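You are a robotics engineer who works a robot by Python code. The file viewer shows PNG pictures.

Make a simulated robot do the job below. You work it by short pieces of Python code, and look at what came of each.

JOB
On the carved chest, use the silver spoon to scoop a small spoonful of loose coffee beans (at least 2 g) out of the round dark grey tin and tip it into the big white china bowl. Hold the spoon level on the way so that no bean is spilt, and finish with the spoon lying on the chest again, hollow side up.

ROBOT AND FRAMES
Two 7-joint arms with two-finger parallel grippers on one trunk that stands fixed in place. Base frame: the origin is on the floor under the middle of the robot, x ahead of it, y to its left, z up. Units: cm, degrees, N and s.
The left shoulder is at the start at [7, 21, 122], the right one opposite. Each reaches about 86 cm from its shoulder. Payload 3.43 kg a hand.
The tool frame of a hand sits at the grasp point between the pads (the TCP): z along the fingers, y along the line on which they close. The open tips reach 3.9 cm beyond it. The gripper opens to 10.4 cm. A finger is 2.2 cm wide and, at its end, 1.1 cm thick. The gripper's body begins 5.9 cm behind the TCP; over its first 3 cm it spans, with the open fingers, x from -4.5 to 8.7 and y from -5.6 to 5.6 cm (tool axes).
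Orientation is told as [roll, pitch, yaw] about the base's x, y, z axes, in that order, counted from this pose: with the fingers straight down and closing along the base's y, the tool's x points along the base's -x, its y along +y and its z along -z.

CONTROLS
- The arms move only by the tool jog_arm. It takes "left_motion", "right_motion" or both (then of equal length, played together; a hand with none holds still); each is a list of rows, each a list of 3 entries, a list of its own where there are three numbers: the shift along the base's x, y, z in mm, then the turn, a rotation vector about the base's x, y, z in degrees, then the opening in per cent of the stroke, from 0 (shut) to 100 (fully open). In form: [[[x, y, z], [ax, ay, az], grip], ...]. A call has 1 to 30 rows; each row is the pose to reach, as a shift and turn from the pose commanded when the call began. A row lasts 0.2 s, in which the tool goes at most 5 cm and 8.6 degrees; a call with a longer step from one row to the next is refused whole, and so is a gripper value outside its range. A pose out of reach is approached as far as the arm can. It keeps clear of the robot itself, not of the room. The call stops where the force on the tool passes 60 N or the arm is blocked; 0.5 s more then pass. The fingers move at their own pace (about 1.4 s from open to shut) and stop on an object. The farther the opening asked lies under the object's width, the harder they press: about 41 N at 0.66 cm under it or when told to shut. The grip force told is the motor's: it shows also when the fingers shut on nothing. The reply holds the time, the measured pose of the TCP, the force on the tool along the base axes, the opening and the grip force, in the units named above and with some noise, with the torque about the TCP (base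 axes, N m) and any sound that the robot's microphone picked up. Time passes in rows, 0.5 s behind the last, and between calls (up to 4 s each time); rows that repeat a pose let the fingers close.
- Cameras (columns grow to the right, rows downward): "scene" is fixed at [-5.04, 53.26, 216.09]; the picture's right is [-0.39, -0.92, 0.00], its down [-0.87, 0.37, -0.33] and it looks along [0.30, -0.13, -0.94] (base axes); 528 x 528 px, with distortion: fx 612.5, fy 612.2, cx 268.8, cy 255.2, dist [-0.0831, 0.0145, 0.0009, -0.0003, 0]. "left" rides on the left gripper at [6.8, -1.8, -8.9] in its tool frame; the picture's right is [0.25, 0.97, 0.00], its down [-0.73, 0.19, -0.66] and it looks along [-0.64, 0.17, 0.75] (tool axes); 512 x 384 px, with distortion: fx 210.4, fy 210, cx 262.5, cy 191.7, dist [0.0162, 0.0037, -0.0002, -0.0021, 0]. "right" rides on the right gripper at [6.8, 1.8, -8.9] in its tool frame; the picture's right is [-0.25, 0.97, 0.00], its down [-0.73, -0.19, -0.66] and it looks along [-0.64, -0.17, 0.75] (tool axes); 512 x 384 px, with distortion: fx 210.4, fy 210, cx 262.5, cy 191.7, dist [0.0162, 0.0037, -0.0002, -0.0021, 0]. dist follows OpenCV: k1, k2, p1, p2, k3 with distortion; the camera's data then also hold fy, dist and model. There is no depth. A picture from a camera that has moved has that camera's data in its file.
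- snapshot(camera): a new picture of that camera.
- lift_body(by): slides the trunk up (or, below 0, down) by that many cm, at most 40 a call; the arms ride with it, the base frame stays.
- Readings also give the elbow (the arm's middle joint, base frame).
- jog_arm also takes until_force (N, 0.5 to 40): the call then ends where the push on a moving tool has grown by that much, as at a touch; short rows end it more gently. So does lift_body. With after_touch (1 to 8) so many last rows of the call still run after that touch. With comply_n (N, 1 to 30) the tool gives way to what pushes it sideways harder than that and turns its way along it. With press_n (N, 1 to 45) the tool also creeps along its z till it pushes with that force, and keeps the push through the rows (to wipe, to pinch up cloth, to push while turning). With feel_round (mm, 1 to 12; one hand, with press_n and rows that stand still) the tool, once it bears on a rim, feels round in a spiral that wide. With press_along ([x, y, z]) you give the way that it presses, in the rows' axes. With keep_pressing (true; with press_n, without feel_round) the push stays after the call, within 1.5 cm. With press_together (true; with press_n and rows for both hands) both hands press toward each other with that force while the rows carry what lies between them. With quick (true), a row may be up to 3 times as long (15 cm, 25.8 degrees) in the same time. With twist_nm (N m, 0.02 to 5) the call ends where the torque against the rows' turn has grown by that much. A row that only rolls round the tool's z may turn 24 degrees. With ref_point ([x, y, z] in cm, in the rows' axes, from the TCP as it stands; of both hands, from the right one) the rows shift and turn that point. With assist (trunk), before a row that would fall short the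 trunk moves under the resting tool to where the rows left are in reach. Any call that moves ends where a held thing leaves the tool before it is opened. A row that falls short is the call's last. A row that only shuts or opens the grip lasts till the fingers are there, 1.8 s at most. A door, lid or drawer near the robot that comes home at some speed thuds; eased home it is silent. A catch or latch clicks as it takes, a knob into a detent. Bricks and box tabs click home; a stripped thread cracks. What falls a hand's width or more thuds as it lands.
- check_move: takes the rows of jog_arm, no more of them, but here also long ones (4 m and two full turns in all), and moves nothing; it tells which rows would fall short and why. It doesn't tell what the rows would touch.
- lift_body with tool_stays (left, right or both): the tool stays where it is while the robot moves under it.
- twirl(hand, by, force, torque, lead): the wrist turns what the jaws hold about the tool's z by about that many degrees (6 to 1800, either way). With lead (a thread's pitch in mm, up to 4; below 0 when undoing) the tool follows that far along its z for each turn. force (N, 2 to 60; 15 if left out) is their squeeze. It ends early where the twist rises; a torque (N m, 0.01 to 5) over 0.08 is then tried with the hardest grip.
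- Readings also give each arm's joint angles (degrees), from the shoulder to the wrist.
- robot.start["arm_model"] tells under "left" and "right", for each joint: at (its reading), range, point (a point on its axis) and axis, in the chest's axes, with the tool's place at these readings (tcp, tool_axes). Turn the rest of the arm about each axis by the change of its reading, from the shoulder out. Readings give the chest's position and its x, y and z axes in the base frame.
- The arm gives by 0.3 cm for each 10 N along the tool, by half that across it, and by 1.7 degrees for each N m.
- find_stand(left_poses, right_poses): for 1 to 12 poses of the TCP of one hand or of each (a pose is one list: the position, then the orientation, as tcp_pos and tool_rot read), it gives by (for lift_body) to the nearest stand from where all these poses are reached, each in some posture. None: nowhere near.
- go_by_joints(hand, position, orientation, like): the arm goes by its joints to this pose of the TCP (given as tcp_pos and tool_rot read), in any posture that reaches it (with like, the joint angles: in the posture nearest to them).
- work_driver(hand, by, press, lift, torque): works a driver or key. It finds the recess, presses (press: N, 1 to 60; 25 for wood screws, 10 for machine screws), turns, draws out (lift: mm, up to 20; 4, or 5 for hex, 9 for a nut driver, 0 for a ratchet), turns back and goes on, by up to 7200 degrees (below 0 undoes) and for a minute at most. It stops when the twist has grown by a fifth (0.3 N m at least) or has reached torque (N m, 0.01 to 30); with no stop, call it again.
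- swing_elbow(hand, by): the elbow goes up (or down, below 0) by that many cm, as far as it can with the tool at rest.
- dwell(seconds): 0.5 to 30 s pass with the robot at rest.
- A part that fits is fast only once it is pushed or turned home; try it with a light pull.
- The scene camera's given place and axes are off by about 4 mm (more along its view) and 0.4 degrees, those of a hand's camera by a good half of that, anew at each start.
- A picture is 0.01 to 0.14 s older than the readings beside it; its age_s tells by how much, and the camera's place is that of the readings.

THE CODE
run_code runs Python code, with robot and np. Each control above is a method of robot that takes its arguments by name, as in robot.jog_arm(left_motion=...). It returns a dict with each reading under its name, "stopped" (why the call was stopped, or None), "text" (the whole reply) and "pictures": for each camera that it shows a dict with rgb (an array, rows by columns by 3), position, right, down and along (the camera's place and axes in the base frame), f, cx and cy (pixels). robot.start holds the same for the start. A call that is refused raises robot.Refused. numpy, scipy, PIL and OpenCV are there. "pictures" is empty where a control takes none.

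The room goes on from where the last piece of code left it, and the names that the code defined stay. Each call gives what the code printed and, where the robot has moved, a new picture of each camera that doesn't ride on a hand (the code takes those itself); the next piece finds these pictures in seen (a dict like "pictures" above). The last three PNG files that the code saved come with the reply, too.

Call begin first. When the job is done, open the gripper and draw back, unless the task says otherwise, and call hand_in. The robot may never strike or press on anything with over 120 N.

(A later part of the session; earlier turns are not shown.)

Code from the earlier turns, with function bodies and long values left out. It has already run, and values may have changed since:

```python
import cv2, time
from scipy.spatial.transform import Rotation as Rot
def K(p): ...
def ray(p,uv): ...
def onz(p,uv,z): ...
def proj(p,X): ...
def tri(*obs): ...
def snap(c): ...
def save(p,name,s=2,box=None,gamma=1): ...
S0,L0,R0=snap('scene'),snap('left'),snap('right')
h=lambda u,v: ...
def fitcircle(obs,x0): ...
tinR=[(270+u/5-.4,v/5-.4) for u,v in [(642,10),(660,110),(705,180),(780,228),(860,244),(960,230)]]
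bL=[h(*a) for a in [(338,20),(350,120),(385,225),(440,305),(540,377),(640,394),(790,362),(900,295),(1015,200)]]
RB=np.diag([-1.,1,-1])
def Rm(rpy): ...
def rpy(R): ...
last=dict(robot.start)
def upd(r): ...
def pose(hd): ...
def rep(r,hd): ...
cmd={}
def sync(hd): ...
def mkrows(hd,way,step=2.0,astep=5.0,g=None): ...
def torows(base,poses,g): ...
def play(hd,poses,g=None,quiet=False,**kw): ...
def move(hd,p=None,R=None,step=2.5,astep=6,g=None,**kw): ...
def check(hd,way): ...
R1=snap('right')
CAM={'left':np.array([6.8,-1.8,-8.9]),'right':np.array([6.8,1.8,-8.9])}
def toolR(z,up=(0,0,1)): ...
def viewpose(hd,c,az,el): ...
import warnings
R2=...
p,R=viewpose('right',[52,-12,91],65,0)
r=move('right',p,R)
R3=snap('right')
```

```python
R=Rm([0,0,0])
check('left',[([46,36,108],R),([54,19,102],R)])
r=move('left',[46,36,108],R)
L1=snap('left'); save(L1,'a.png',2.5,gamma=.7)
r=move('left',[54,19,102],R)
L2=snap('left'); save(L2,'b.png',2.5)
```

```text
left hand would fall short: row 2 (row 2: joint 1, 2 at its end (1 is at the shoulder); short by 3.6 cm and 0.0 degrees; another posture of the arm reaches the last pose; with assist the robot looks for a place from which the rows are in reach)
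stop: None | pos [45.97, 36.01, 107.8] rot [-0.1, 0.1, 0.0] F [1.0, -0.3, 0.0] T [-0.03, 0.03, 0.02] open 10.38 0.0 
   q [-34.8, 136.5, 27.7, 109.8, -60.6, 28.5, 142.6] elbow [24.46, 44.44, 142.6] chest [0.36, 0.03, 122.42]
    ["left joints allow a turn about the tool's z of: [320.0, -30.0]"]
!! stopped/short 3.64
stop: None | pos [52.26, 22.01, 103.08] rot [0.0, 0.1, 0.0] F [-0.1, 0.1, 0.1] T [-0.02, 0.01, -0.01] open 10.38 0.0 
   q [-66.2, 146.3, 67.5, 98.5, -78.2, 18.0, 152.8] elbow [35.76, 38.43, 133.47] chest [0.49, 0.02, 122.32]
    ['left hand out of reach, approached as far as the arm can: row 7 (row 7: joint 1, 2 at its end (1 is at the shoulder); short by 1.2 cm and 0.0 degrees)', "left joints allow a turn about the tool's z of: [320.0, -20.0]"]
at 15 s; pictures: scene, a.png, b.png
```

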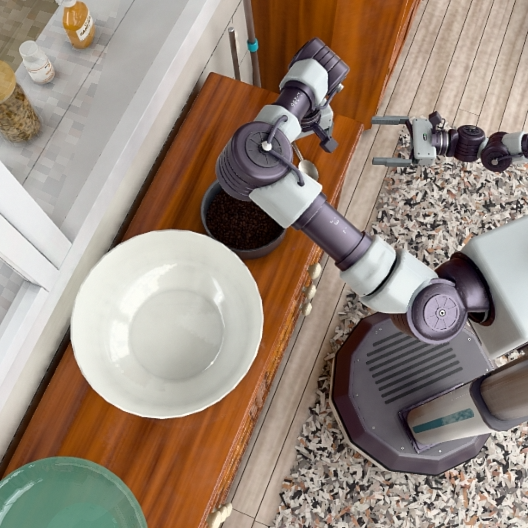

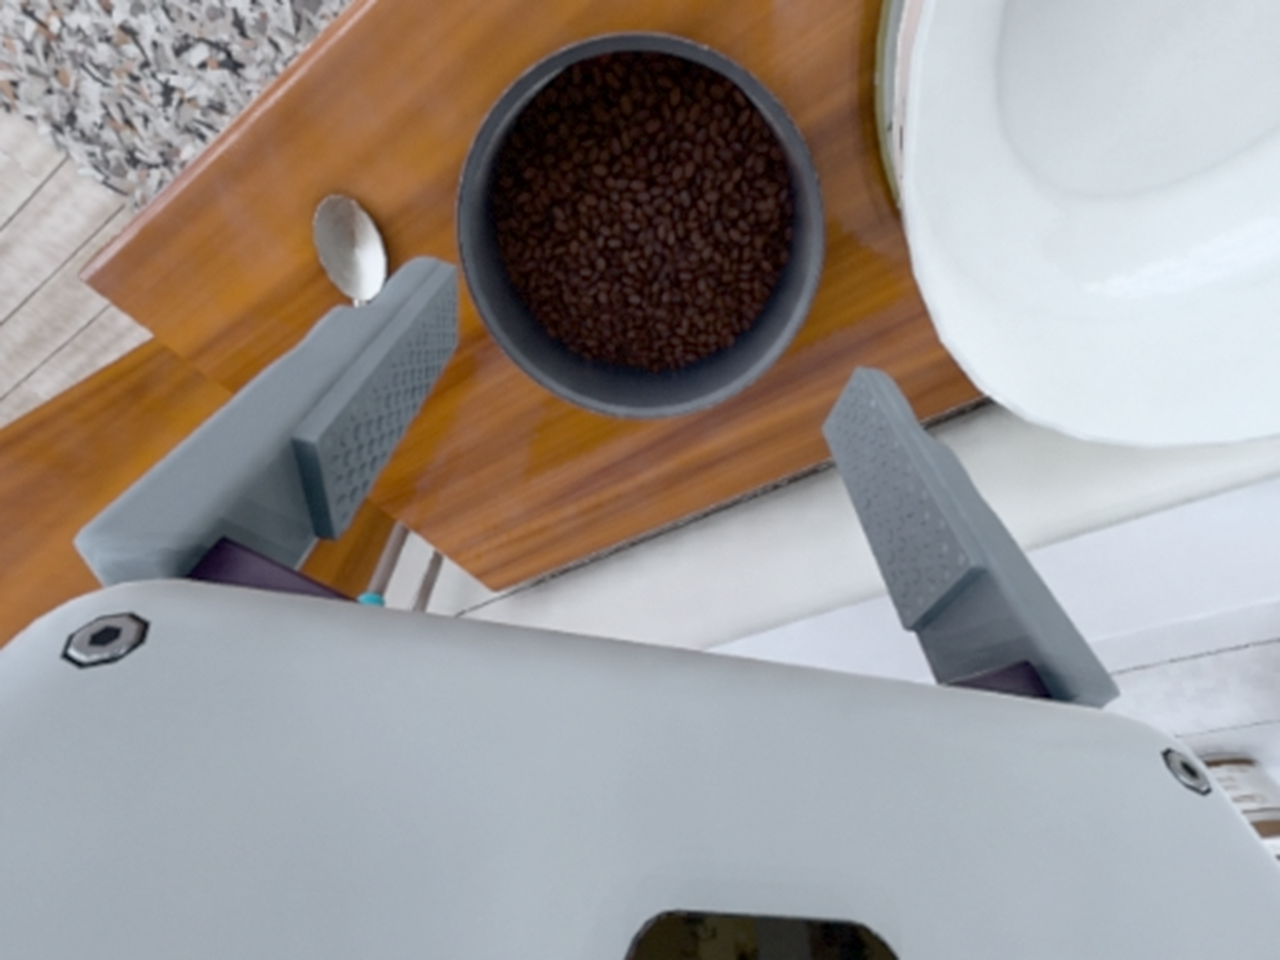

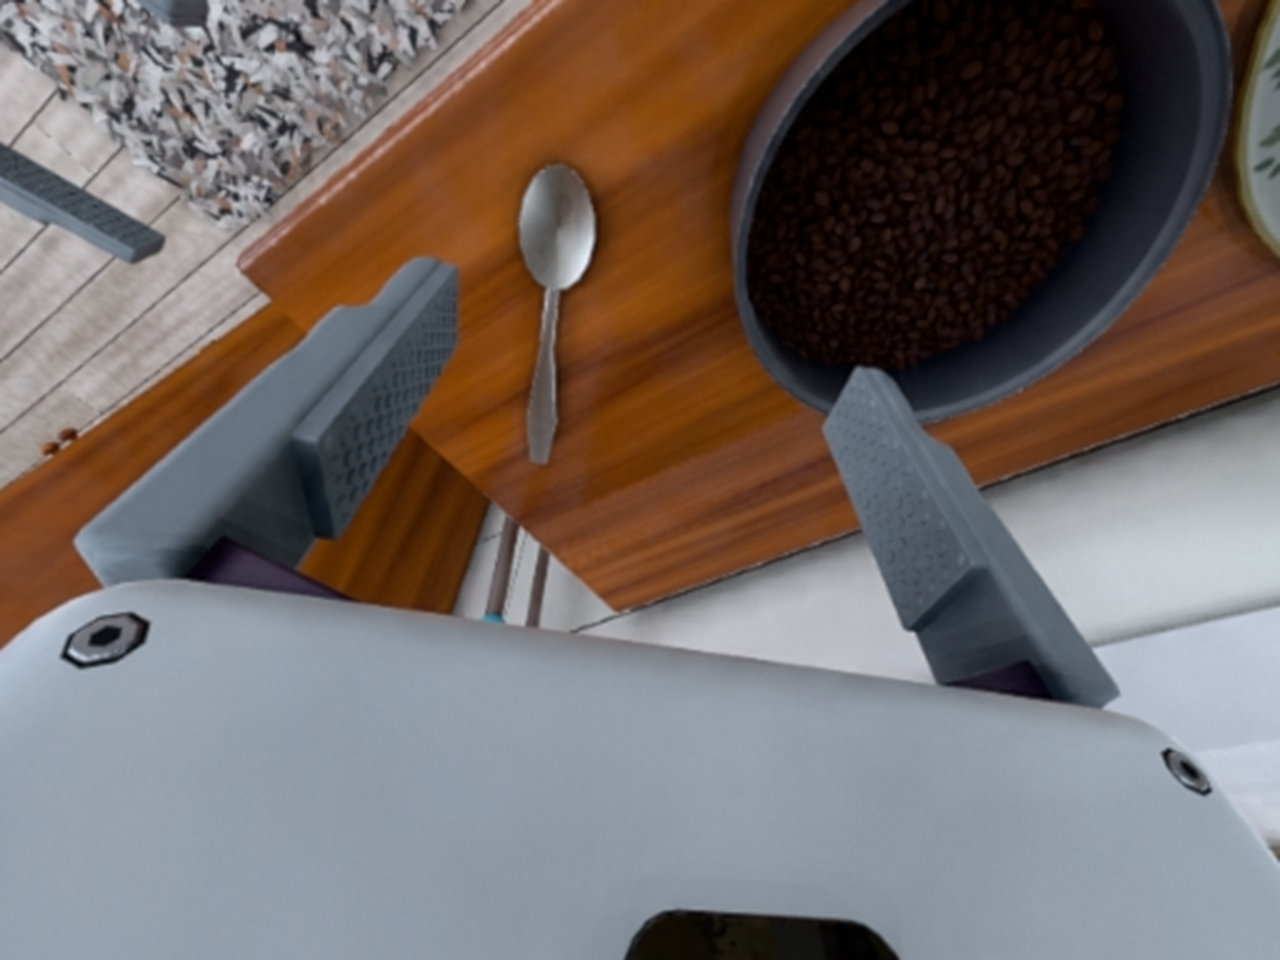

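```python
S1=seen['scene']
g=lambda u,v,s=2.5,b=(0,0):(b[0]+(u+.5)/s-.5,b[1]+(v+.5)/s-.5)
print('tip',tri((R0,g(273,117,5,(270,0))),(R1,g(918,143)),(R2,g(156,550,7,(220,140))),(R3,g(514,360)),(L2,g(556,165)),(L1,g(332,196))))
print('neck',tri((R0,g(283,340,5,(270,0))),(R2,g(380,432,7,(220,140))),(R3,g(207,255,7,(220,90))),(L2,g(553,289)),(L1,g(361,302))))
print('end',tri((R0,g(308,677,5,(270,0))),(R2,g(803,200,7,(220,140))),(R3,g(829,226)),(L2,g(539,462))))
print('corner back',tri((R3,g(938,124)),(L2,g(620,611)),(L1,g(495,590))))
tinL1=[g(*a) for a in [(640,32),(540,62),(475,140),(457,220),(480,310),(550,390),(650,417),(750,385),(812,300),(825,220),(795,120),(720,52)]]
tinL2=[g(*a) for a in [(735,270),(760,360),(815,408),(950,418),(1060,368),(1160,270),(1220,160),(1232,80)]]
tinR3=[g(*a) for a in [(238,265),(300,226),(400,184),(480,160),(518,162)]]
tinR2=[g(*a) for a in [(440,370),(500,341),(560,333),(594,355)]]
print('tin',fitcircle([(L1,tinL1),(L2,tinL2),(R3,tinR3),(R2,tinR2),(R0,tinR)],[50,36,85,10]))
beanL1=[g(*a) for a in [(497,240),(530,315),(590,360),(660,371),(730,345),(780,280),(793,210),(770,130)]]
beanL2=[g(*a) for a in [(775,340),(820,364),(920,362),(1000,320),(1080,235),(1118,150),(1118,70)]]
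beanR2=[g(*a) for a in [(480,402),(520,385),(560,378)]]
print('beans',fitcircle([(L1,beanL1),(L2,beanL2),(R2,beanR2)],[50,36,81,9]))
save(L2,'a.png',7,(170,50,290,200)); save(S1,'b.png',4,(60,170,300,430)); save(R3,'c.png',7,(190,70,350,170))
```

```text
tip (array([52.79, 16.47, 79.43]), [0.28, 0.32, 0.13, 0.17, 0.22, 0.25])
neck (array([59.79, 16.91, 78.79]), [0.2, 0.03, 0.09, 0.14, 0.08])
end (array([74.71, 17.48, 78.33]), [0.31, 0.13, 0.05, 0.2])
corner back (array([94.21, 28.3 , 77.68]), [0.25, 0.26, 0.18])
tin (array([50.05, 35.82, 85.76, 10.38]), array([ 0.13,  0.01, -0.11, -0.16, -0.37, -0.31, -0.28,  0.08,  0.11,
        0.21,  0.29,  0.21, -0.07, -0.2 , -0.32, -0.2 , -0.01, -0.01,
        0.12,  0.07, -0.07, -0.6 ,  0.49,  0.42, -0.04, -0.7 , -0.17,
       -0.13,  0.09,  0.25,  0.31,  0.23,  0.18,  0.25,  0.32]))
beans (array([49.89, 35.89, 80.45,  9.63]), array([-0.09,  0.01, -0.05, -0.03,  0.09,  0.07,  0.06, -0.02,  0.19,
       -0.03, -0.19, -0.23, -0.04,  0.1 , -0.03, -0.06,  0.03,  0.22]))
at 15 s; pictures: a.png, b.png, c.png
```

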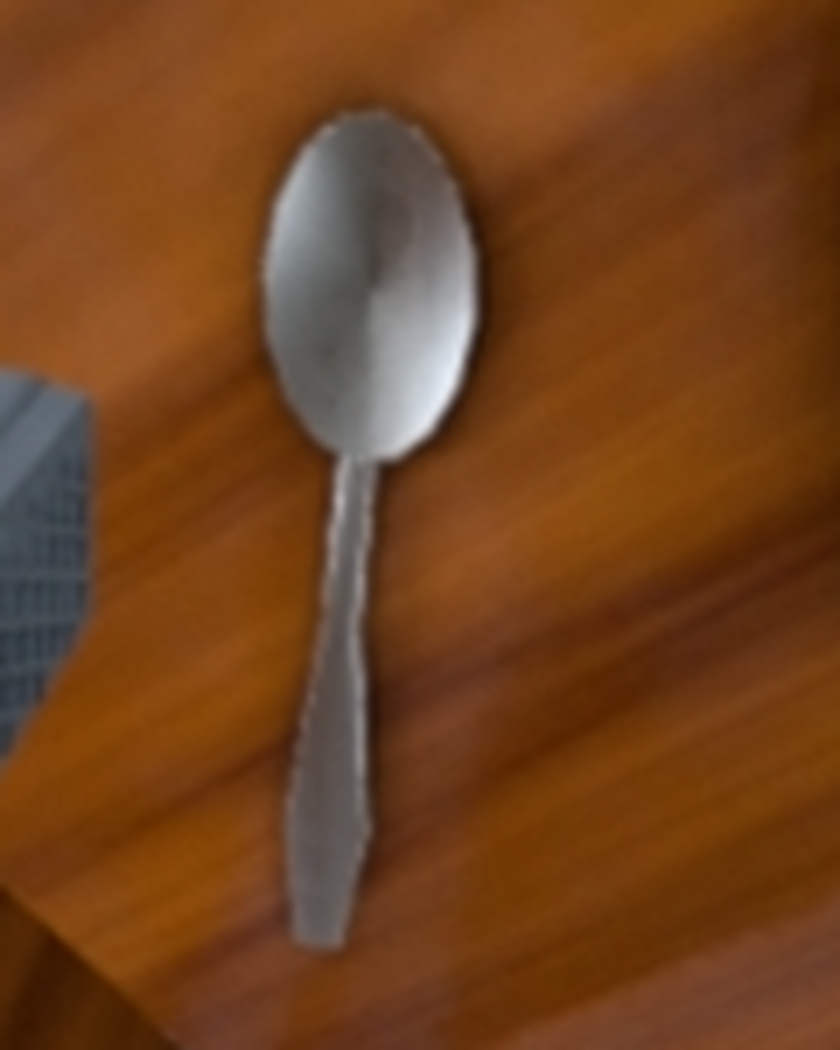

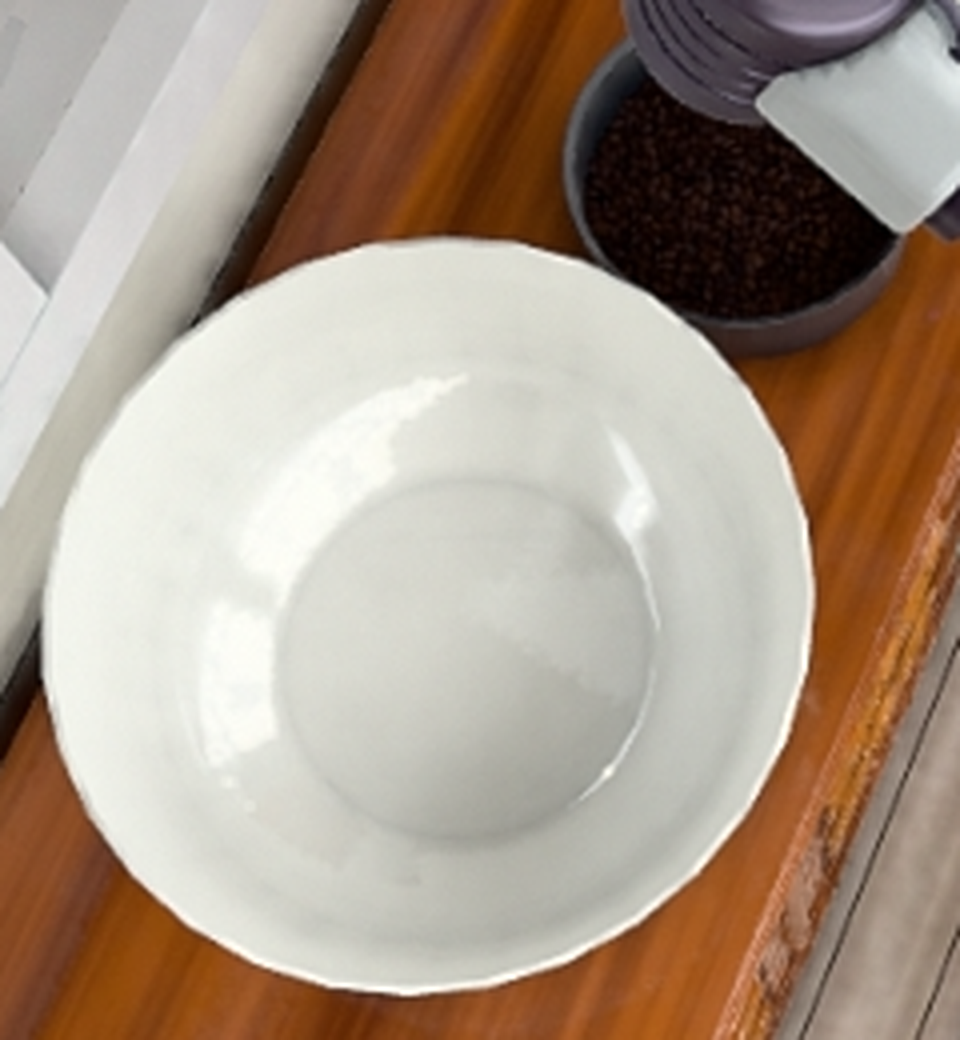

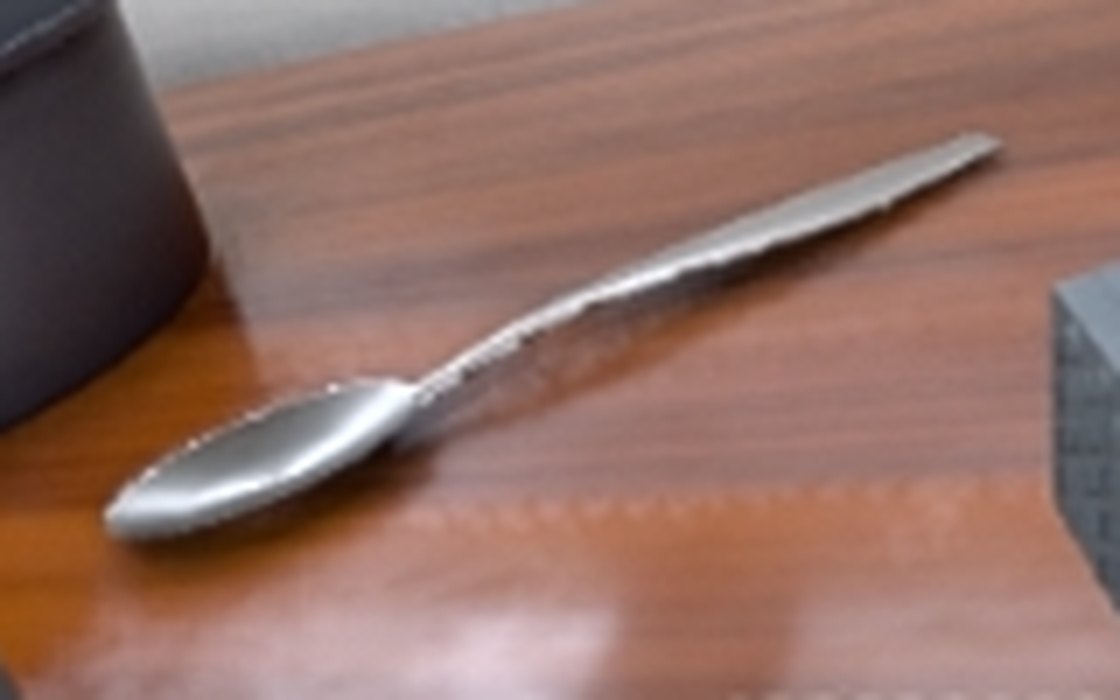

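```python
def ony(p,uv,off=0):
    o,d=ray(p,uv); a=np.array([52.79,16.5+off,0]); n=np.array([-(17.48-16.5),74.7-52.79,0]);n/=np.linalg.norm(n)
    return o+d*((a-o)@n)/(d@n)
for uv in [(415,392),(470,358),(530,323),(600,291),(680,260),(760,227),(860,190),(990,140)]: print(ony(R3,g(*uv,7,(190,70))))
for (a,b,z) in [((263,285),(480,295),79.1),((335,470),(378,472),78.9),((322,600),(364,605),79.5),((312,660),(364,665),79.4),((298,740),(368,748),79.2),((286,820),(372,830),78.8),((293,943),(343,948),78.3)]:
    A=onz(L2,g(*a,7,(170,50)),z);B=onz(L2,g(*b,7,(170,50)),z);print((A+B)/2,np.linalg.norm(A-B))
bS=[g(*a,4,(60,170)) for a in [(450,237),(300,264),(180,335),(80,470),(44,640),(90,810),(220,950),(400,995),(580,950),(720,850),(800,690),(812,560),(770,410),(660,295)]]
bL1=[g(*a) for a in [(905,130),(903,220),(935,330),(1000,400),(1090,438),(1200,446)]]
bR2=[g(*a) for a in [(42,415),(130,350),(250,288),(350,253),(415,245)]]
print(fitcircle([(S1,bS),(L0,bL),(L1,bL1),(R2,bR2)],[30,61,93,20]))
fS=[g(*a,4,(60,170)) for a in [(470,480),(340,525),(277,660),(330,790),(460,843),(600,785),(657,650),(600,530)]]
fL=[h(*a) for a in [(522,100),(550,190),(630,226),(720,195),(790,90),(792,20)]]
print(fitcircle([(S1,fS),(L0,fL)],[30,61,80,10]))

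AM=robot.start['arm_model']
def fk(hd,q,chest=None,full=False):
    m=AM[hd]; R=np.eye(3); t=np.zeros(3); pts=[]; axs=[]
    for i in range(7):
        a=np.array(m['axis'][i]);a=a/np.linalg.norm(a);pt=np.array(m['point'][i])
        pts.append(R@pt+t);axs.append(R@a)
        Ri=Rot.from_rotvec(a*np.radians(q[i]-m['at'][i])).as_matrix()
        t=t+R@(pt-Ri@pt);R=R@Ri
    c=np.array(last['chest position'] if chest is None else chest); A=np.array(last['chest axes']).T
    p=A@(R@np.array(m['tcp'])+t)+c; Rt=A@R@np.array(m['tool_axes']).T
    if full: return p,Rt,np.array(pts)@A.T+c,np.array(axs)@A.T
    return p,Rt
for hd in ['left','right']:
    p,R=fk(hd,last[hd+'_joint angles']);print(p,last[hd+'_tcp_pos'],np.degrees(Rot.from_matrix(R@pose(hd)[1].T).magnitude()))
```

```text
[59.65 16.81 78.94]
[61.01 16.87 79.09]
[62.51 16.93 79.21]
[64.24 17.01 79.18]
[66.24 17.1  79.04]
[68.31 17.19 78.93]
[70.97 17.31 78.7 ]
[74.6  17.48 78.42]
[55.88 16.77 79.1 ] 4.489898553563781
[59.86 16.91 78.9 ] 0.9684505689676625
[62.83 17.05 79.5 ] 0.9831493362286385
[64.5  17.11 79.4 ] 1.257715594423522
[66.98 17.24 79.2 ] 1.7737776855528888
[69.81 17.39 78.8 ] 2.3014487860596073
[74.56 17.53 78.3 ] 1.4513528125568598
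(array([30.27, 61.27, 93.21, 19.92]), array([-0.36, -0.32, -0.21, -0.26, -0.17,  0.  ,  0.52,  0.41,  0.13,
        0.37,  0.09,  0.07,  0.27,  0.09, -0.06, -0.01,  0.02, -0.07,
        0.12, -0.1 , -0.1 , -0.47, -0.  , -0.05,  0.1 ,  0.07, -0.13,
       -0.19, -0.13, -0.12, -1.92,  0.67,  1.13,  0.61]))
(array([30.08, 61.43, 78.56, 10.76]), array([-0.41,  0.01, -0.03, -0.16, -0.06,  0.16,  0.26, -0.23, -0.  ,
        0.26, -0.01,  0.37,  0.27, -0.43]))
[ 51.98  21.62 102.98] [52.26, 22.01, 103.08] 0.24924472573197934
[53.82 -3.49 83.98] [54.07, -3.37, 84.27] 0.2823832771299069
at 15 s; pictures: none, as the robot has not moved
```

```python
from scipy.optimize import least_squares
def ik(hd,p,R,q0,chest=None,w=0.002,wm=0.0):
    rg=np.array(AM[hd]['range']);mid=rg.mean(1);hw=(rg[:,1]-rg[:,0])/2
    q0=np.clip(q0,rg[:,0]+1.01,rg[:,1]-1.01)
    def f(q):
        a,B=fk(hd,q,chest)
        return np.r_[a-p,20*Rot.from_matrix(B@R.T).as_rotvec(),w*(q-q0),wm*((q-mid)/hw)**3]
    r=least_squares(f,q0,bounds=(rg[:,0]+1,rg[:,1]-1),max_nfev=60)
    return r.x,np.linalg.norm(r.fun[:6])
def Ry(a): return Rot.from_euler('y',a,degrees=True).as_matrix()
def Rz(a): return Rot.from_euler('z',a,degrees=True).as_matrix()
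def Rx(a): return Rot.from_euler('x',a,degrees=True).as_matrix()
rng=np.random.default_rng(0)
ch=np.array([0.9,0.5,122.4-15])
rg=np.array(AM['left']['range'])
t=time.time()
for lean,x in [(0,68.8),(5,69.5),(10,69.5)]:
    R=Rz(2.6)@Ry(-lean)@RB
    print('lean',lean)
    for k in range(8):
        q,e=ik('left',np.array([x,17.3,82]),R,rng.uniform(rg[:,0],rg[:,1]),ch,wm=0.1,w=0.0001)
        if e<0.3: print(q.round(0),round(e,2),fk('left',q,ch,True)[2][3].round(0))
print(time.time()-t)
```

```text
lean 0
[  99.   -2. -146.   28.  -64.   53.  132.] 0.28 [ 43.  18. 110.]
lean 5
[ 76.   2.   7.  21. -73. -96.  71.] 0.0 [ 43.  23. 101.]
[  99.   -8.  134.   31.   68.   39. -116.] 0.0 [ 43.  18. 110.]
[ 100.    1. -135.   33.  -66.   39.  131.] 0.0 [ 43.  20. 111.]
[  99.   -8.  134.   31.   68.   39. -116.] 0.0 [ 43.  18. 110.]
lean 10
[  57.   -1.  -11.   62.   20. -110.   -8.] 0.0 [39. 20. 90.]
[  99.    9. -117.   44.  -70.   19.  131.] 0.0 [ 43.  24. 111.]
[  67.   -3.   20.   41.  -73. -109.   66.] 0.0 [41. 20. 96.]
3.462993860244751
at 15 s; pictures: none, as the robot has not moved
```

```python
def SR(psi,th,roll=0): return Rz(psi)@Ry(th)@Rx(roll)   # spoon frame: x handle->tip, z up (as lying)
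tip0=np.array([52.8,16.55,79.4]); psi0=182.6
def setgrasp(pg,Rg):
    global TG,RG
    S=SR(psi0,0); TG=S.T@(pg-tip0); RG=S.T@Rg
setgrasp(np.array([69.3,17.3,82.0]),Rz(2.6)@Ry(-5)@RB)
def tp(tip,psi,th,roll=0):
    S=SR(psi,th,roll); return np.array(tip)+S@TG,S@RG
TC=np.array([50.0,35.85]);BC=np.array([30.2,61.3])
def keys(ps,pb):
    a=np.array([np.cos(np.radians(ps)),np.sin(np.radians(ps))]);b=np.array([np.cos(np.radians(pb)),np.sin(np.radians(pb))])
    return [tp(tip0,psi0,0),tp(tip0+[-2,0,12],psi0,0),tp([*TC,92],ps,25),tp([*TC,79],ps,45),tp([*(TC+7.5*a),79],ps,27),tp([*(TC+7*a),89],ps,5),tp([*(TC+7*a),98],ps,5),tp([*(BC+6*b),98],pb,5),tp([*(BC+6*b),88],pb,5),tp([*(BC+3*b),85],pb,40),tp([*BC,83],pb,70)]
for q0 in [[100,1,-135,33,-66,39,131],[99,-8,134,31,68,39,-116]]:
  for ps,pb in [(180,160),(150,135)]:
    q=np.array(q0,float);print(q0,ps,pb)
    for p,R in keys(ps,pb):
        q,e=ik('left',p,R,q,ch,w=0.002,wm=0.15)
        pts=fk('left',q,ch,True)[2]
        print(p.round(0),q.round(0),round(e,2),'el',pts[3].round(0),'wr',pts[5].round(0))
```

```text
[100, 1, -135, 33, -66, 39, 131] 180 160
[69. 17. 82.] [ 100.    2. -133.   34.  -67.   37.  131.] 0.0 el [ 43.  20. 111.] wr [ 68.  17. 102.]
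[67. 17. 94.] [ 115.    4. -136.   44.  -72.   45.  133.] 0.0 el [ 41.  21. 120.] wr [ 66.  17. 114.]
[ 64.  36. 101.] [ 129.   45. -121.   85.  -66.    9.  129.] 0.0 el [ 29.  45. 123.] wr [ 54.  36. 119.]
[60. 36. 93.] [ 110.   67. -108.  115.  -51.  -28.  130.] 0.0 el [ 23.  53. 112.] wr [ 45.  36. 105.]
[56. 36. 89.] [ 111.   63. -108.  112.  -66.  -14.  136.] 0.0 el [ 25.  51. 113.] wr [ 45.  36. 106.]
[59. 36. 93.] [ 121.   42. -123.   80.  -75.   19.  126.] 0.0 el [ 32.  43. 120.] wr [ 56.  36. 113.]
[ 59.  36. 102.] [ 133.   34. -133.   73.  -76.   33.  122.] 0.0 el [ 31.  39. 127.] wr [ 56.  36. 122.]
[ 40.  58. 102.] [ 156.   68. -146.   78.  -83.   21.   74.] 7.52 el [ 16.  53. 120.] wr [ 40.  58. 118.]
[40. 58. 92.] [ 149.   75. -146.   82.  -83.   17.   73.] 3.17 el [ 15.  55. 115.] wr [ 39.  59. 110.]
[38. 59. 98.] [110. 105. -78.  95. -82.  19.  67.] 0.0 el [  2.  56. 106.] wr [ 24.  63. 112.]
[33. 60. 99.] [117. 124. -89.  98. -54.  37.  63.] 0.0 el [-8. 52. 99.] wr [ 15.  67. 105.]
[100, 1, -135, 33, -66, 39, 131] 150 135
[69. 17. 82.] [ 100.    2. -133.   34.  -67.   37.  131.] 0.0 el [ 43.  20. 111.] wr [ 68.  17. 102.]
[67. 17. 94.] [ 115.    4. -136.   44.  -72.   45.  133.] 0.0 el [ 41.  21. 120.] wr [ 66.  17. 114.]
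[ 62.  29. 101.] [ 128.   47. -117.   89.  -61.   19.  108.] 0.0 el [ 29.  45. 122.] wr [ 53.  34. 119.]
[59. 31. 93.] [ 107.   71. -105.  111.  -39.   -4.  100.] 0.0 el [ 21.  54. 111.] wr [ 45.  39. 105.]
[55. 33. 89.] [ 108.   66. -103.  109.  -59.    1.  103.] 0.0 el [ 24.  53. 112.] wr [ 46.  38. 106.]
[58. 31. 93.] [ 122.   41. -121.   86.  -73.   22.  104.] 0.0 el [ 32.  43. 121.] wr [ 55.  33. 113.]
[ 58.  31. 102.] [ 134.   35. -130.   79.  -74.   35.  100.] 0.0 el [ 31.  39. 127.] wr [ 55.  33. 122.]
[ 37.  54. 102.] [ 158.   69. -146.   89.  -83.   25.   59.] 9.11 el [ 15.  54. 120.] wr [ 40.  54. 118.]
[37. 54. 92.] [ 149.   75. -146.   90.  -83.   20.   55.] 4.92 el [ 15.  55. 115.] wr [ 39.  56. 109.]
[36. 56. 98.] [ 158.   84. -146.   67.  -83.   45.   31.] 7.58 el [ 12.  56. 111.] wr [ 34.  68. 109.]
[32. 59. 99.] [ 137.   89. -146.   46.  -83.   91.    2.] 7.49 el [ 11.  57. 107.] wr [24. 75. 98.]
[99, -8, 134, 31, 68, 39, -116] 180 160
[69. 17. 82.] [  99.   -9.  132.   32.   68.   37. -116.] 0.0 el [ 43.  18. 111.] wr [ 68.  17. 102.]
[67. 17. 94.] [ 115.  -11.  137.   43.   73.   44. -119.] 0.0 el [ 41.  16. 120.] wr [ 66.  17. 114.]
[ 64.  36. 101.] [ 126.  -10.  115.   85.   67.    8. -165.] 0.0 el [ 37.  18. 127.] wr [ 54.  36. 119.]
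[60. 36. 93.] [  99.  -22.   89.  110.   83.  -39. -171.] 2.27 el [ 41.  11. 112.] wr [ 46.  34. 106.]
[56. 36. 89.] [ 101.  -20.   92.  106.   83.  -19. -171.] 2.22 el [ 41.  12. 113.] wr [ 47.  34. 106.]
[59. 36. 93.] [ 117.   -9.  112.   80.   74.   20. -161.] 0.0 el [ 40.  18. 122.] wr [ 56.  36. 113.]
[ 59.  36. 102.] [ 129.   -5.  121.   74.   71.   35. -157.] 0.0 el [ 36.  21. 129.] wr [ 56.  36. 122.]
[ 40.  58. 102.] [ 143.   49.  146.   43.   83.   91. -171.] 5.86 el [ 23.  49. 123.] wr [ 42.  65. 123.]
[40. 58. 92.] [ 124.   51.  146.   37.   83.   79. -171.] 8.11 el [ 26.  50. 117.] wr [ 44.  66. 113.]
[38. 59. 98.] [ 163.   71.  146.   45.   83.   87. -171.] 11.4 el [ 13.  55. 116.] wr [ 29.  73. 116.]
[33. 60. 99.] [ 169.   80.  146.   38.   83.   77. -171.] 14.91 el [ 11.  56. 111.] wr [ 25.  76. 111.]
[99, -8, 134, 31, 68, 39, -116] 150 135
[69. 17. 82.] [  99.   -9.  132.   32.   68.   37. -116.] 0.0 el [ 43.  18. 111.] wr [ 68.  17. 102.]
[67. 17. 94.] [ 115.  -11.  137.   43.   73.   44. -119.] 0.0 el [ 41.  16. 120.] wr [ 66.  17. 114.]
[ 62.  29. 101.] [ 125.   -7.  117.   70.   83.   15. -171.] 3.63 el [ 38.  19. 126.] wr [ 57.  33. 120.]
[59. 31. 93.] [ 104.  -22.   96.   96.   83.  -26. -171.] 10.28 el [ 41.  11. 115.] wr [ 52.  31. 108.]
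[55. 33. 89.] [ 107.  -14.  104.   83.   83.    0. -171.] 9.56 el [ 41.  15. 117.] wr [ 55.  34. 108.]
[58. 31. 93.] [ 116.   -9.  114.   69.   83.   26. -171.] 3.36 el [ 40.  19. 121.] wr [ 59.  32. 113.]
[ 58.  31. 102.] [ 128.   -5.  122.   67.   83.   38. -171.] 1.93 el [ 37.  21. 128.] wr [ 57.  33. 122.]
[ 37.  54. 102.] [ 153.   46.  146.   58.   83.  100. -171.] 10.65 el [ 20.  48. 127.] wr [ 41.  61. 125.]
[37. 54. 92.] [ 130.   45.  146.   49.   83.   87. -171.] 13.94 el [ 27.  48. 120.] wr [ 47.  62. 114.]
[36. 56. 98.] [ 169.   69.  146.   57.   83.   96. -171.] 13.27 el [ 12.  55. 117.] wr [ 31.  71. 116.]
[32. 59. 99.] [ 169.   77.  146.   48.   83.   81. -171.] 16.41 el [ 11.  56. 113.] wr [ 28.  74. 111.]
at 15 s; pictures: none, as the robot has not moved
```

```python
for cz in [122,130]:
  c2=np.array([0.5,0.3,cz])
  for ps,pb in [(180,180),(160,150)]:
    q=np.array([115,4,-136,44,-72,45,133.]);print(cz,ps,pb)
    for p,R in keys(ps,pb)[2:]:
        q,e=ik('left',p,R,q,c2,w=0.002,wm=0.15)
        pts=fk('left',q,c2,True)[2]
        print(p.round(0),q.round(0),round(e,2),'el',pts[3].round(0),'wr',pts[5].round(0))
```

```text
122 180 180
[ 64.  36. 101.] [ 110.   51. -117.   89.  -55.   -6.  129.] 0.0 el [ 31.  47. 129.] wr [ 54.  36. 119.]
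[60. 36. 93.] [  84.   66. -107.  108.  -22.  -36.  111.] 0.0 el [ 24.  52. 119.] wr [ 45.  36. 105.]
[56. 36. 89.] [ 82.  63. -99. 104. -48. -27. 123.] 0.0 el [ 26.  51. 119.] wr [ 45.  36. 106.]
[59. 36. 93.] [  97.   46. -108.   78.  -70.    2.  123.] 0.0 el [ 34.  44. 124.] wr [ 56.  36. 113.]
[ 59.  36. 102.] [ 113.   44. -117.   80.  -73.   12.  126.] 0.0 el [ 33.  44. 131.] wr [ 56.  36. 122.]
[ 40.  61. 102.] [ 147.   79. -145.   80.  -83.    9.   87.] 0.01 el [ 14.  55. 127.] wr [ 37.  61. 122.]
[40. 61. 92.] [ 115.   83. -126.   80.  -69.    5.   87.] 0.0 el [ 14.  56. 123.] wr [ 37.  61. 112.]
[38. 61. 98.] [ 109.  112. -109.  103.  -46.    1.   79.] 0.0 el [ -3.  55. 117.] wr [ 24.  61. 112.]
[33. 61. 99.] [ 116.  133. -121.  106.  -16.   16.   64.] 0.0 el [-12.  49. 111.] wr [ 14.  61. 105.]
122 160 150
[ 63.  31. 101.] [ 109.   51. -116.   92.  -51.    1.  113.] 0.0 el [ 31.  47. 129.] wr [ 54.  35. 119.]
[59. 32. 93.] [  82.   68. -106.  106.  -18.  -18.   94.] 0.0 el [ 23.  53. 119.] wr [ 45.  38. 105.]
[56. 34. 89.] [ 81.  65. -99. 103. -42. -15. 101.] 0.0 el [ 25.  52. 119.] wr [ 46.  37. 106.]
[59. 33. 93.] [  98.   45. -109.   82.  -68.    5.  108.] 0.0 el [ 34.  44. 125.] wr [ 55.  34. 113.]
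[ 59.  33. 102.] [ 113.   43. -117.   84.  -71.   14.  110.] 0.0 el [ 33.  43. 131.] wr [ 55.  34. 122.]
[ 39.  56. 102.] [ 148.   80. -146.   88.  -83.   14.   65.] 1.19 el [ 13.  56. 127.] wr [ 37.  58. 121.]
[39. 56. 92.] [ 117.   85. -126.   90.  -72.    7.   65.] 0.0 el [ 13.  56. 123.] wr [ 36.  58. 112.]
[37. 57. 98.] [ 107.  108. -107.   93.  -55.   25.   53.] 0.0 el [ -0.  56. 119.] wr [ 25.  64. 112.]
[33. 60. 99.] [ 118.  120. -120.   83.  -39.   52.   44.] 0.0 el [ -6.  53. 113.] wr [ 16.  69. 105.]
130 180 180
[ 64.  36. 101.] [  99.   50. -116.   87.  -47.  -11.  126.] 0.0 el [ 32.  47. 132.] wr [ 54.  36. 119.]
[60. 36. 93.] [  71.   62. -107.   99.   -7.  -36.  102.] 0.0 el [ 25.  51. 123.] wr [ 45.  36. 105.]
[56. 36. 89.] [ 69.  60. -97.  97. -35. -29. 113.] 0.0 el [ 26.  50. 122.] wr [ 45.  36. 106.]
[59. 36. 93.] [  84.   44. -101.   72.  -65.   -4.  118.] 0.0 el [ 34.  44. 126.] wr [ 56.  36. 113.]
[ 59.  36. 102.] [  99.   46. -108.   78.  -71.    3.  123.] 0.0 el [ 34.  44. 133.] wr [ 56.  36. 122.]
[ 40.  61. 102.] [ 102.   84. -105.   79.  -77.    3.   85.] 0.0 el [ 14.  56. 130.] wr [ 37.  61. 122.]
[40. 61. 92.] [  80.   81. -103.   76.  -57.    5.   87.] 0.0 el [ 15.  56. 128.] wr [ 37.  61. 112.]
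[38. 61. 98.] [  75.  104. -111.   99.   -9.    4.   84.] 0.0 el [  1.  56. 130.] wr [ 24.  61. 112.]
[33. 61. 99.] [ 115.  126. -143.   97.    7.   20.   64.] 0.0 el [-10.  51. 119.] wr [ 14.  61. 105.]
130 160 150
[ 63.  31. 101.] [  99.   51. -116.   90.  -43.   -4.  109.] 0.0 el [ 32.  47. 132.] wr [ 54.  35. 119.]
[59. 32. 93.] [  70.   63. -106.   97.   -5.  -17.   87.] 0.0 el [ 24.  51. 122.] wr [ 45.  38. 105.]
[56. 34. 89.] [ 69.  61. -98.  95. -31. -17.  94.] 0.0 el [ 25.  51. 122.] wr [ 46.  37. 106.]
[59. 33. 93.] [  85.   44. -103.   76.  -63.   -1.  103.] 0.0 el [ 35.  43. 127.] wr [ 55.  34. 113.]
[ 59.  33. 102.] [  99.   45. -109.   82.  -69.    5.  108.] 0.0 el [ 34.  44. 133.] wr [ 55.  34. 122.]
[ 39.  56. 102.] [ 101.   86. -103.   90.  -79.    5.   64.] 0.0 el [ 12.  56. 130.] wr [ 36.  58. 122.]
[39. 56. 92.] [  80.   83. -103.   86.  -58.    5.   63.] 0.0 el [ 14.  56. 128.] wr [ 36.  58. 112.]
[37. 57. 98.] [  76.  101. -110.   91.  -19.   29.   60.] 0.0 el [  3.  56. 130.] wr [ 25.  64. 112.]
[33. 60. 99.] [ 123.  117. -144.   76.  -18.   57.   48.] 0.0 el [ -4.  53. 120.] wr [ 16.  69. 105.]
at 15 s; pictures: none, as the robot has not moved
```

```python
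qa=np.array(last['left_joint angles'])
for p in [[50,35,108],[46,40,110],[55,25,106]]:
    R=Rz(2.6)@Ry(-10)@RB
    qb,e=ik('left',np.array(p,float),R,np.array([113,44,-117,80,-73,12,126.]),wm=0.15)
    print(p,qb.round(0),e)
    for s in np.linspace(0,1,7):
        a,B,pts,_=fk('left',qa+(qb-qa)*s,full=True);print('  ',a.round(0),B[:,2].round(1),pts[3].round(0))
```

```text
[50, 35, 108] [ 130.   53. -124.  106.  -76.   14.  142.] 0.0016723050693658527
   [ 52.  22. 103.] [ 0.  0. -1.] [ 36.  38. 134.]
   [ 49.  44. 113.] [ 0.2  0.2 -1. ] [ 23.  46. 141.]
   [ 39.  56. 112.] [ 0.2  0.1 -1. ] [ 10.  53. 137.]
   [ 36.  54. 102.] [ 0.2 -0.2 -1. ] [  7.  56. 127.]
   [41. 43. 97.] [ 0.2 -0.4 -0.9] [ 13.  56. 121.]
   [ 47.  34. 100.] [ 0.1 -0.3 -0.9] [ 23.  53. 124.]
   [ 50.  35. 108.] [ 0.2  0.  -1. ] [ 26.  47. 136.]
[46, 40, 110] [ 140.   61. -128.  109.  -82.   16.  135.] 0.001989664626536377
   [ 52.  22. 103.] [ 0.  0. -1.] [ 36.  38. 134.]
   [ 48.  44. 114.] [ 0.2  0.2 -1. ] [ 22.  46. 142.]
   [ 37.  56. 114.] [ 0.2  0.1 -1. ] [  9.  52. 139.]
   [ 34.  55. 105.] [ 0.2 -0.1 -1. ] [  5.  56. 129.]
   [ 39.  46. 100.] [ 0.2 -0.3 -0.9] [ 10.  56. 122.]
   [ 44.  39. 102.] [ 0.1 -0.3 -0.9] [ 19.  54. 125.]
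   [ 46.  40. 110.] [ 0.2  0.  -1. ] [ 21.  51. 136.]
[55, 25, 106] [ 121.   37. -119.  100.  -72.   13.  153.] 0.0017808986178574123
   [ 52.  22. 103.] [ 0.  0. -1.] [ 36.  38. 134.]
   [ 49.  45. 112.] [ 0.2  0.1 -1. ] [ 22.  47. 140.]
   [ 40.  55. 108.] [ 0.2  0.  -1. ] [ 11.  54. 134.]
   [39. 50. 98.] [ 0.2 -0.3 -0.9] [ 10.  56. 123.]
   [45. 37. 94.] [ 0.2 -0.5 -0.9] [ 19.  54. 117.]
   [51. 25. 97.] [ 0.1 -0.4 -0.9] [ 30.  48. 122.]
   [ 55.  25. 106.] [ 0.2  0.  -1. ] [ 33.  40. 136.]
at 15 s; pictures: none, as the robot has not moved
```

```python
r=upd(robot.lift_body(by=10)); sync('left');sync('right'); rep(r,'left')
R=Rz(2.6)@Ry(-10)@RB
r=move('left',[44,42,118],R)
qa=np.array(last['left_joint angles'])
p=np.array([46,40,118.])
qb,e=ik('left',p,R,np.array([113,44,-117,80,-73,12,126.]),wm=0.15);print(qb,e)
for s in np.linspace(0,1,7):
    a,B,pts,_=fk('left',qa+(qb-qa)*s,full=True);print('  ',a.round(0),B[:,2].round(1),pts[3].round(0))
```

```text
stop: None | pos [52.41, 21.86, 113.0] rot [-0.1, 0.1, 0.0] F [0.6, -0.6, 0.3] T [-0.02, 0.02, 0.0] open 10.38 0.1 
   q [-66.3, 146.4, 67.9, 98.3, -78.7, 18.1, 152.6] elbow [35.88, 38.13, 143.44] chest [0.57, 0.09, 132.19]
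stop: None | pos [44.0, 42.03, 117.98] rot [0.1, -9.8, 2.6] F [1.0, 0.2, 0.1] T [0.0, -0.01, -0.03] open 10.38 0.0 
   q [-27.2, 119.6, 29.8, 114.5, -70.4, 15.9, 136.5] elbow [18.16, 51.45, 147.75] chest [0.4, 0.11, 132.27]
    ["left joints allow a turn about the tool's z of: [310.0, -30.0]"]
[ 136.08   62.11 -126.8   109.95  -80.98   13.4   136.18] 0.0019666062855230983
   [ 44.  42. 118.] [ 0.2  0.  -1. ] [ 18.  51. 148.]
   [ 39.  49. 117.] [ 0.2 -0.  -1. ] [ 10.  54. 144.]
   [ 37.  49. 113.] [ 0.2 -0.2 -1. ] [  7.  56. 138.]
   [ 38.  44. 109.] [ 0.2 -0.3 -0.9] [ 10.  56. 133.]
   [ 42.  39. 109.] [ 0.2 -0.4 -0.9] [ 15.  55. 132.]
   [ 45.  37. 112.] [ 0.1 -0.2 -1. ] [ 20.  54. 136.]
   [ 46.  40. 118.] [ 0.2  0.  -1. ] [ 21.  51. 144.]
at 19 s; pictures: scene
```

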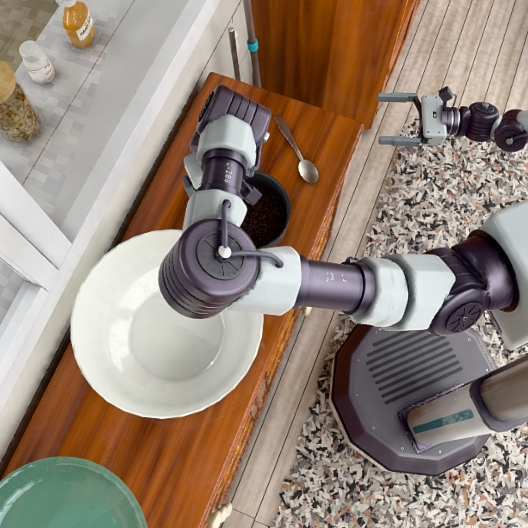

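```python
r=upd(robot.go_by_joints(hand='left',position=p.tolist(),orientation=rpy(R).tolist(),like=qb.tolist())); sync('left'); rep(r,'left')
```

```text
stop: None | pos [45.97, 39.92, 118.03] rot [0.2, -9.7, 2.6] F [0.2, 0.2, 0.1] T [-0.03, 0.0, -0.01] open 10.38 0.0 
   q [137.0, 62.2, -127.6, 111.7, -80.7, 13.2, 137.6] elbow [21.15, 51.18, 144.3] chest [0.57, 0.12, 132.15]
at 25 s; pictures: scene
```

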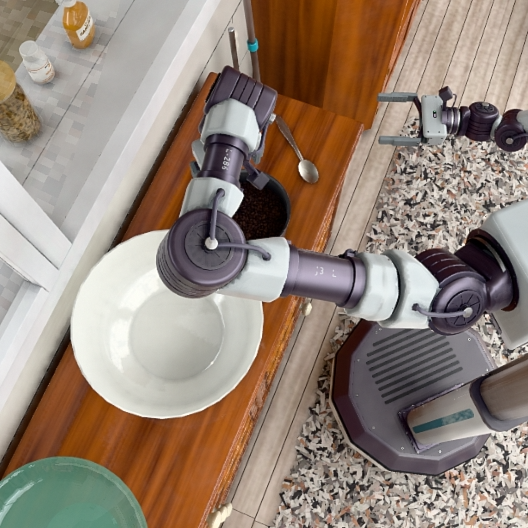

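```python
check('left',keys(170,170)[2:])
Rg=Rz(2.6)@Ry(-6)@RB
check('left',[([60,18,116],Rg)])
r=move('left',[60,18,116],Rg)
r=move('right',cmd['right'][0]+[-2,-3,10])
```

```text
every row is in reach
every row is in reach
stop: None | pos [60.09, 17.92, 115.95] rot [0.0, -6.5, 2.7] F [-1.2, -0.4, -0.1] T [-0.02, 0.03, 0.0] open 10.38 0.0 
   q [117.2, 21.8, -119.8, 82.2, -71.0, 21.6, 151.8] elbow [37.96, 31.67, 146.06] chest [0.43, 0.03, 132.34]
    ["left joints allow a turn about the tool's z of: [330.0, -20.0]"]
stop: None | pos [52.15, -6.19, 104.23] rot [-52.6, 89.5, -167.5] F [0.2, -0.2, -0.5] T [0.05, -0.01, 0.03] open 10.41 0.2 
   q [59.3, 48.4, -106.3, 101.7, 27.8, 15.5, -118.1] elbow [28.48, -45.62, 118.38] chest [0.66, 0.01, 132.46]
    ["right joints allow a turn about the tool's z of: [300.0, -60.0]"]
at 31 s; pictures: scene
```

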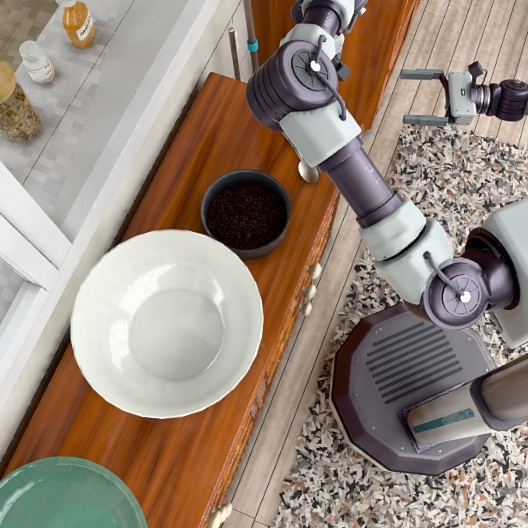

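```python
S2=seen['scene']
r=upd(robot.lift_body(by=-21)); sync('left');sync('right'); rep(r,'left'); rep(r,'right')
check('left',[([69.5,17.3,88],Rg),([69.5,17.3,81.7],Rg)])
r=move('left',[64,17.2,90],Rg,g=45)
L3=snap('left');R4=snap('right'); save(L3,'a.png',2.5); save(R4,'b.png',2.5)
```

```text
stop: None | pos [60.02, 17.85, 95.07] rot [0.0, -6.5, 2.7] F [-0.6, -1.0, -0.4] T [-0.04, -0.02, 0.0] open 10.38 0.0 
   q [117.9, 21.3, -121.4, 82.3, -69.6, 22.5, 152.3] elbow [37.71, 31.39, 125.52] chest [0.45, -0.03, 111.37]
stop: None | pos [52.07, -6.07, 83.24] rot [-51.5, 89.7, -166.5] F [-0.2, -0.2, -0.4] T [0.0, -0.01, -0.02] open 10.41 0.1 
   q [60.2, 48.1, -107.7, 101.5, 28.8, 15.4, -117.7] elbow [29.13, -45.34, 97.42] chest [0.45, -0.03, 111.37]
every row is in reach
stop: None | pos [63.87, 17.4, 89.87] rot [-0.2, -5.7, 2.3] F [1.1, -0.1, -0.3] T [0.05, 0.01, 0.04] open 4.66 0.4 
   q [110.3, 15.9, -124.3, 68.6, -66.2, 23.5, 145.8] elbow [40.27, 28.51, 121.23] chest [0.51, -0.01, 111.37]
    ["left joints allow a turn about the tool's z of: [330.0, -30.0]"]
at 35 s; pictures: scene, a.png, b.png
```

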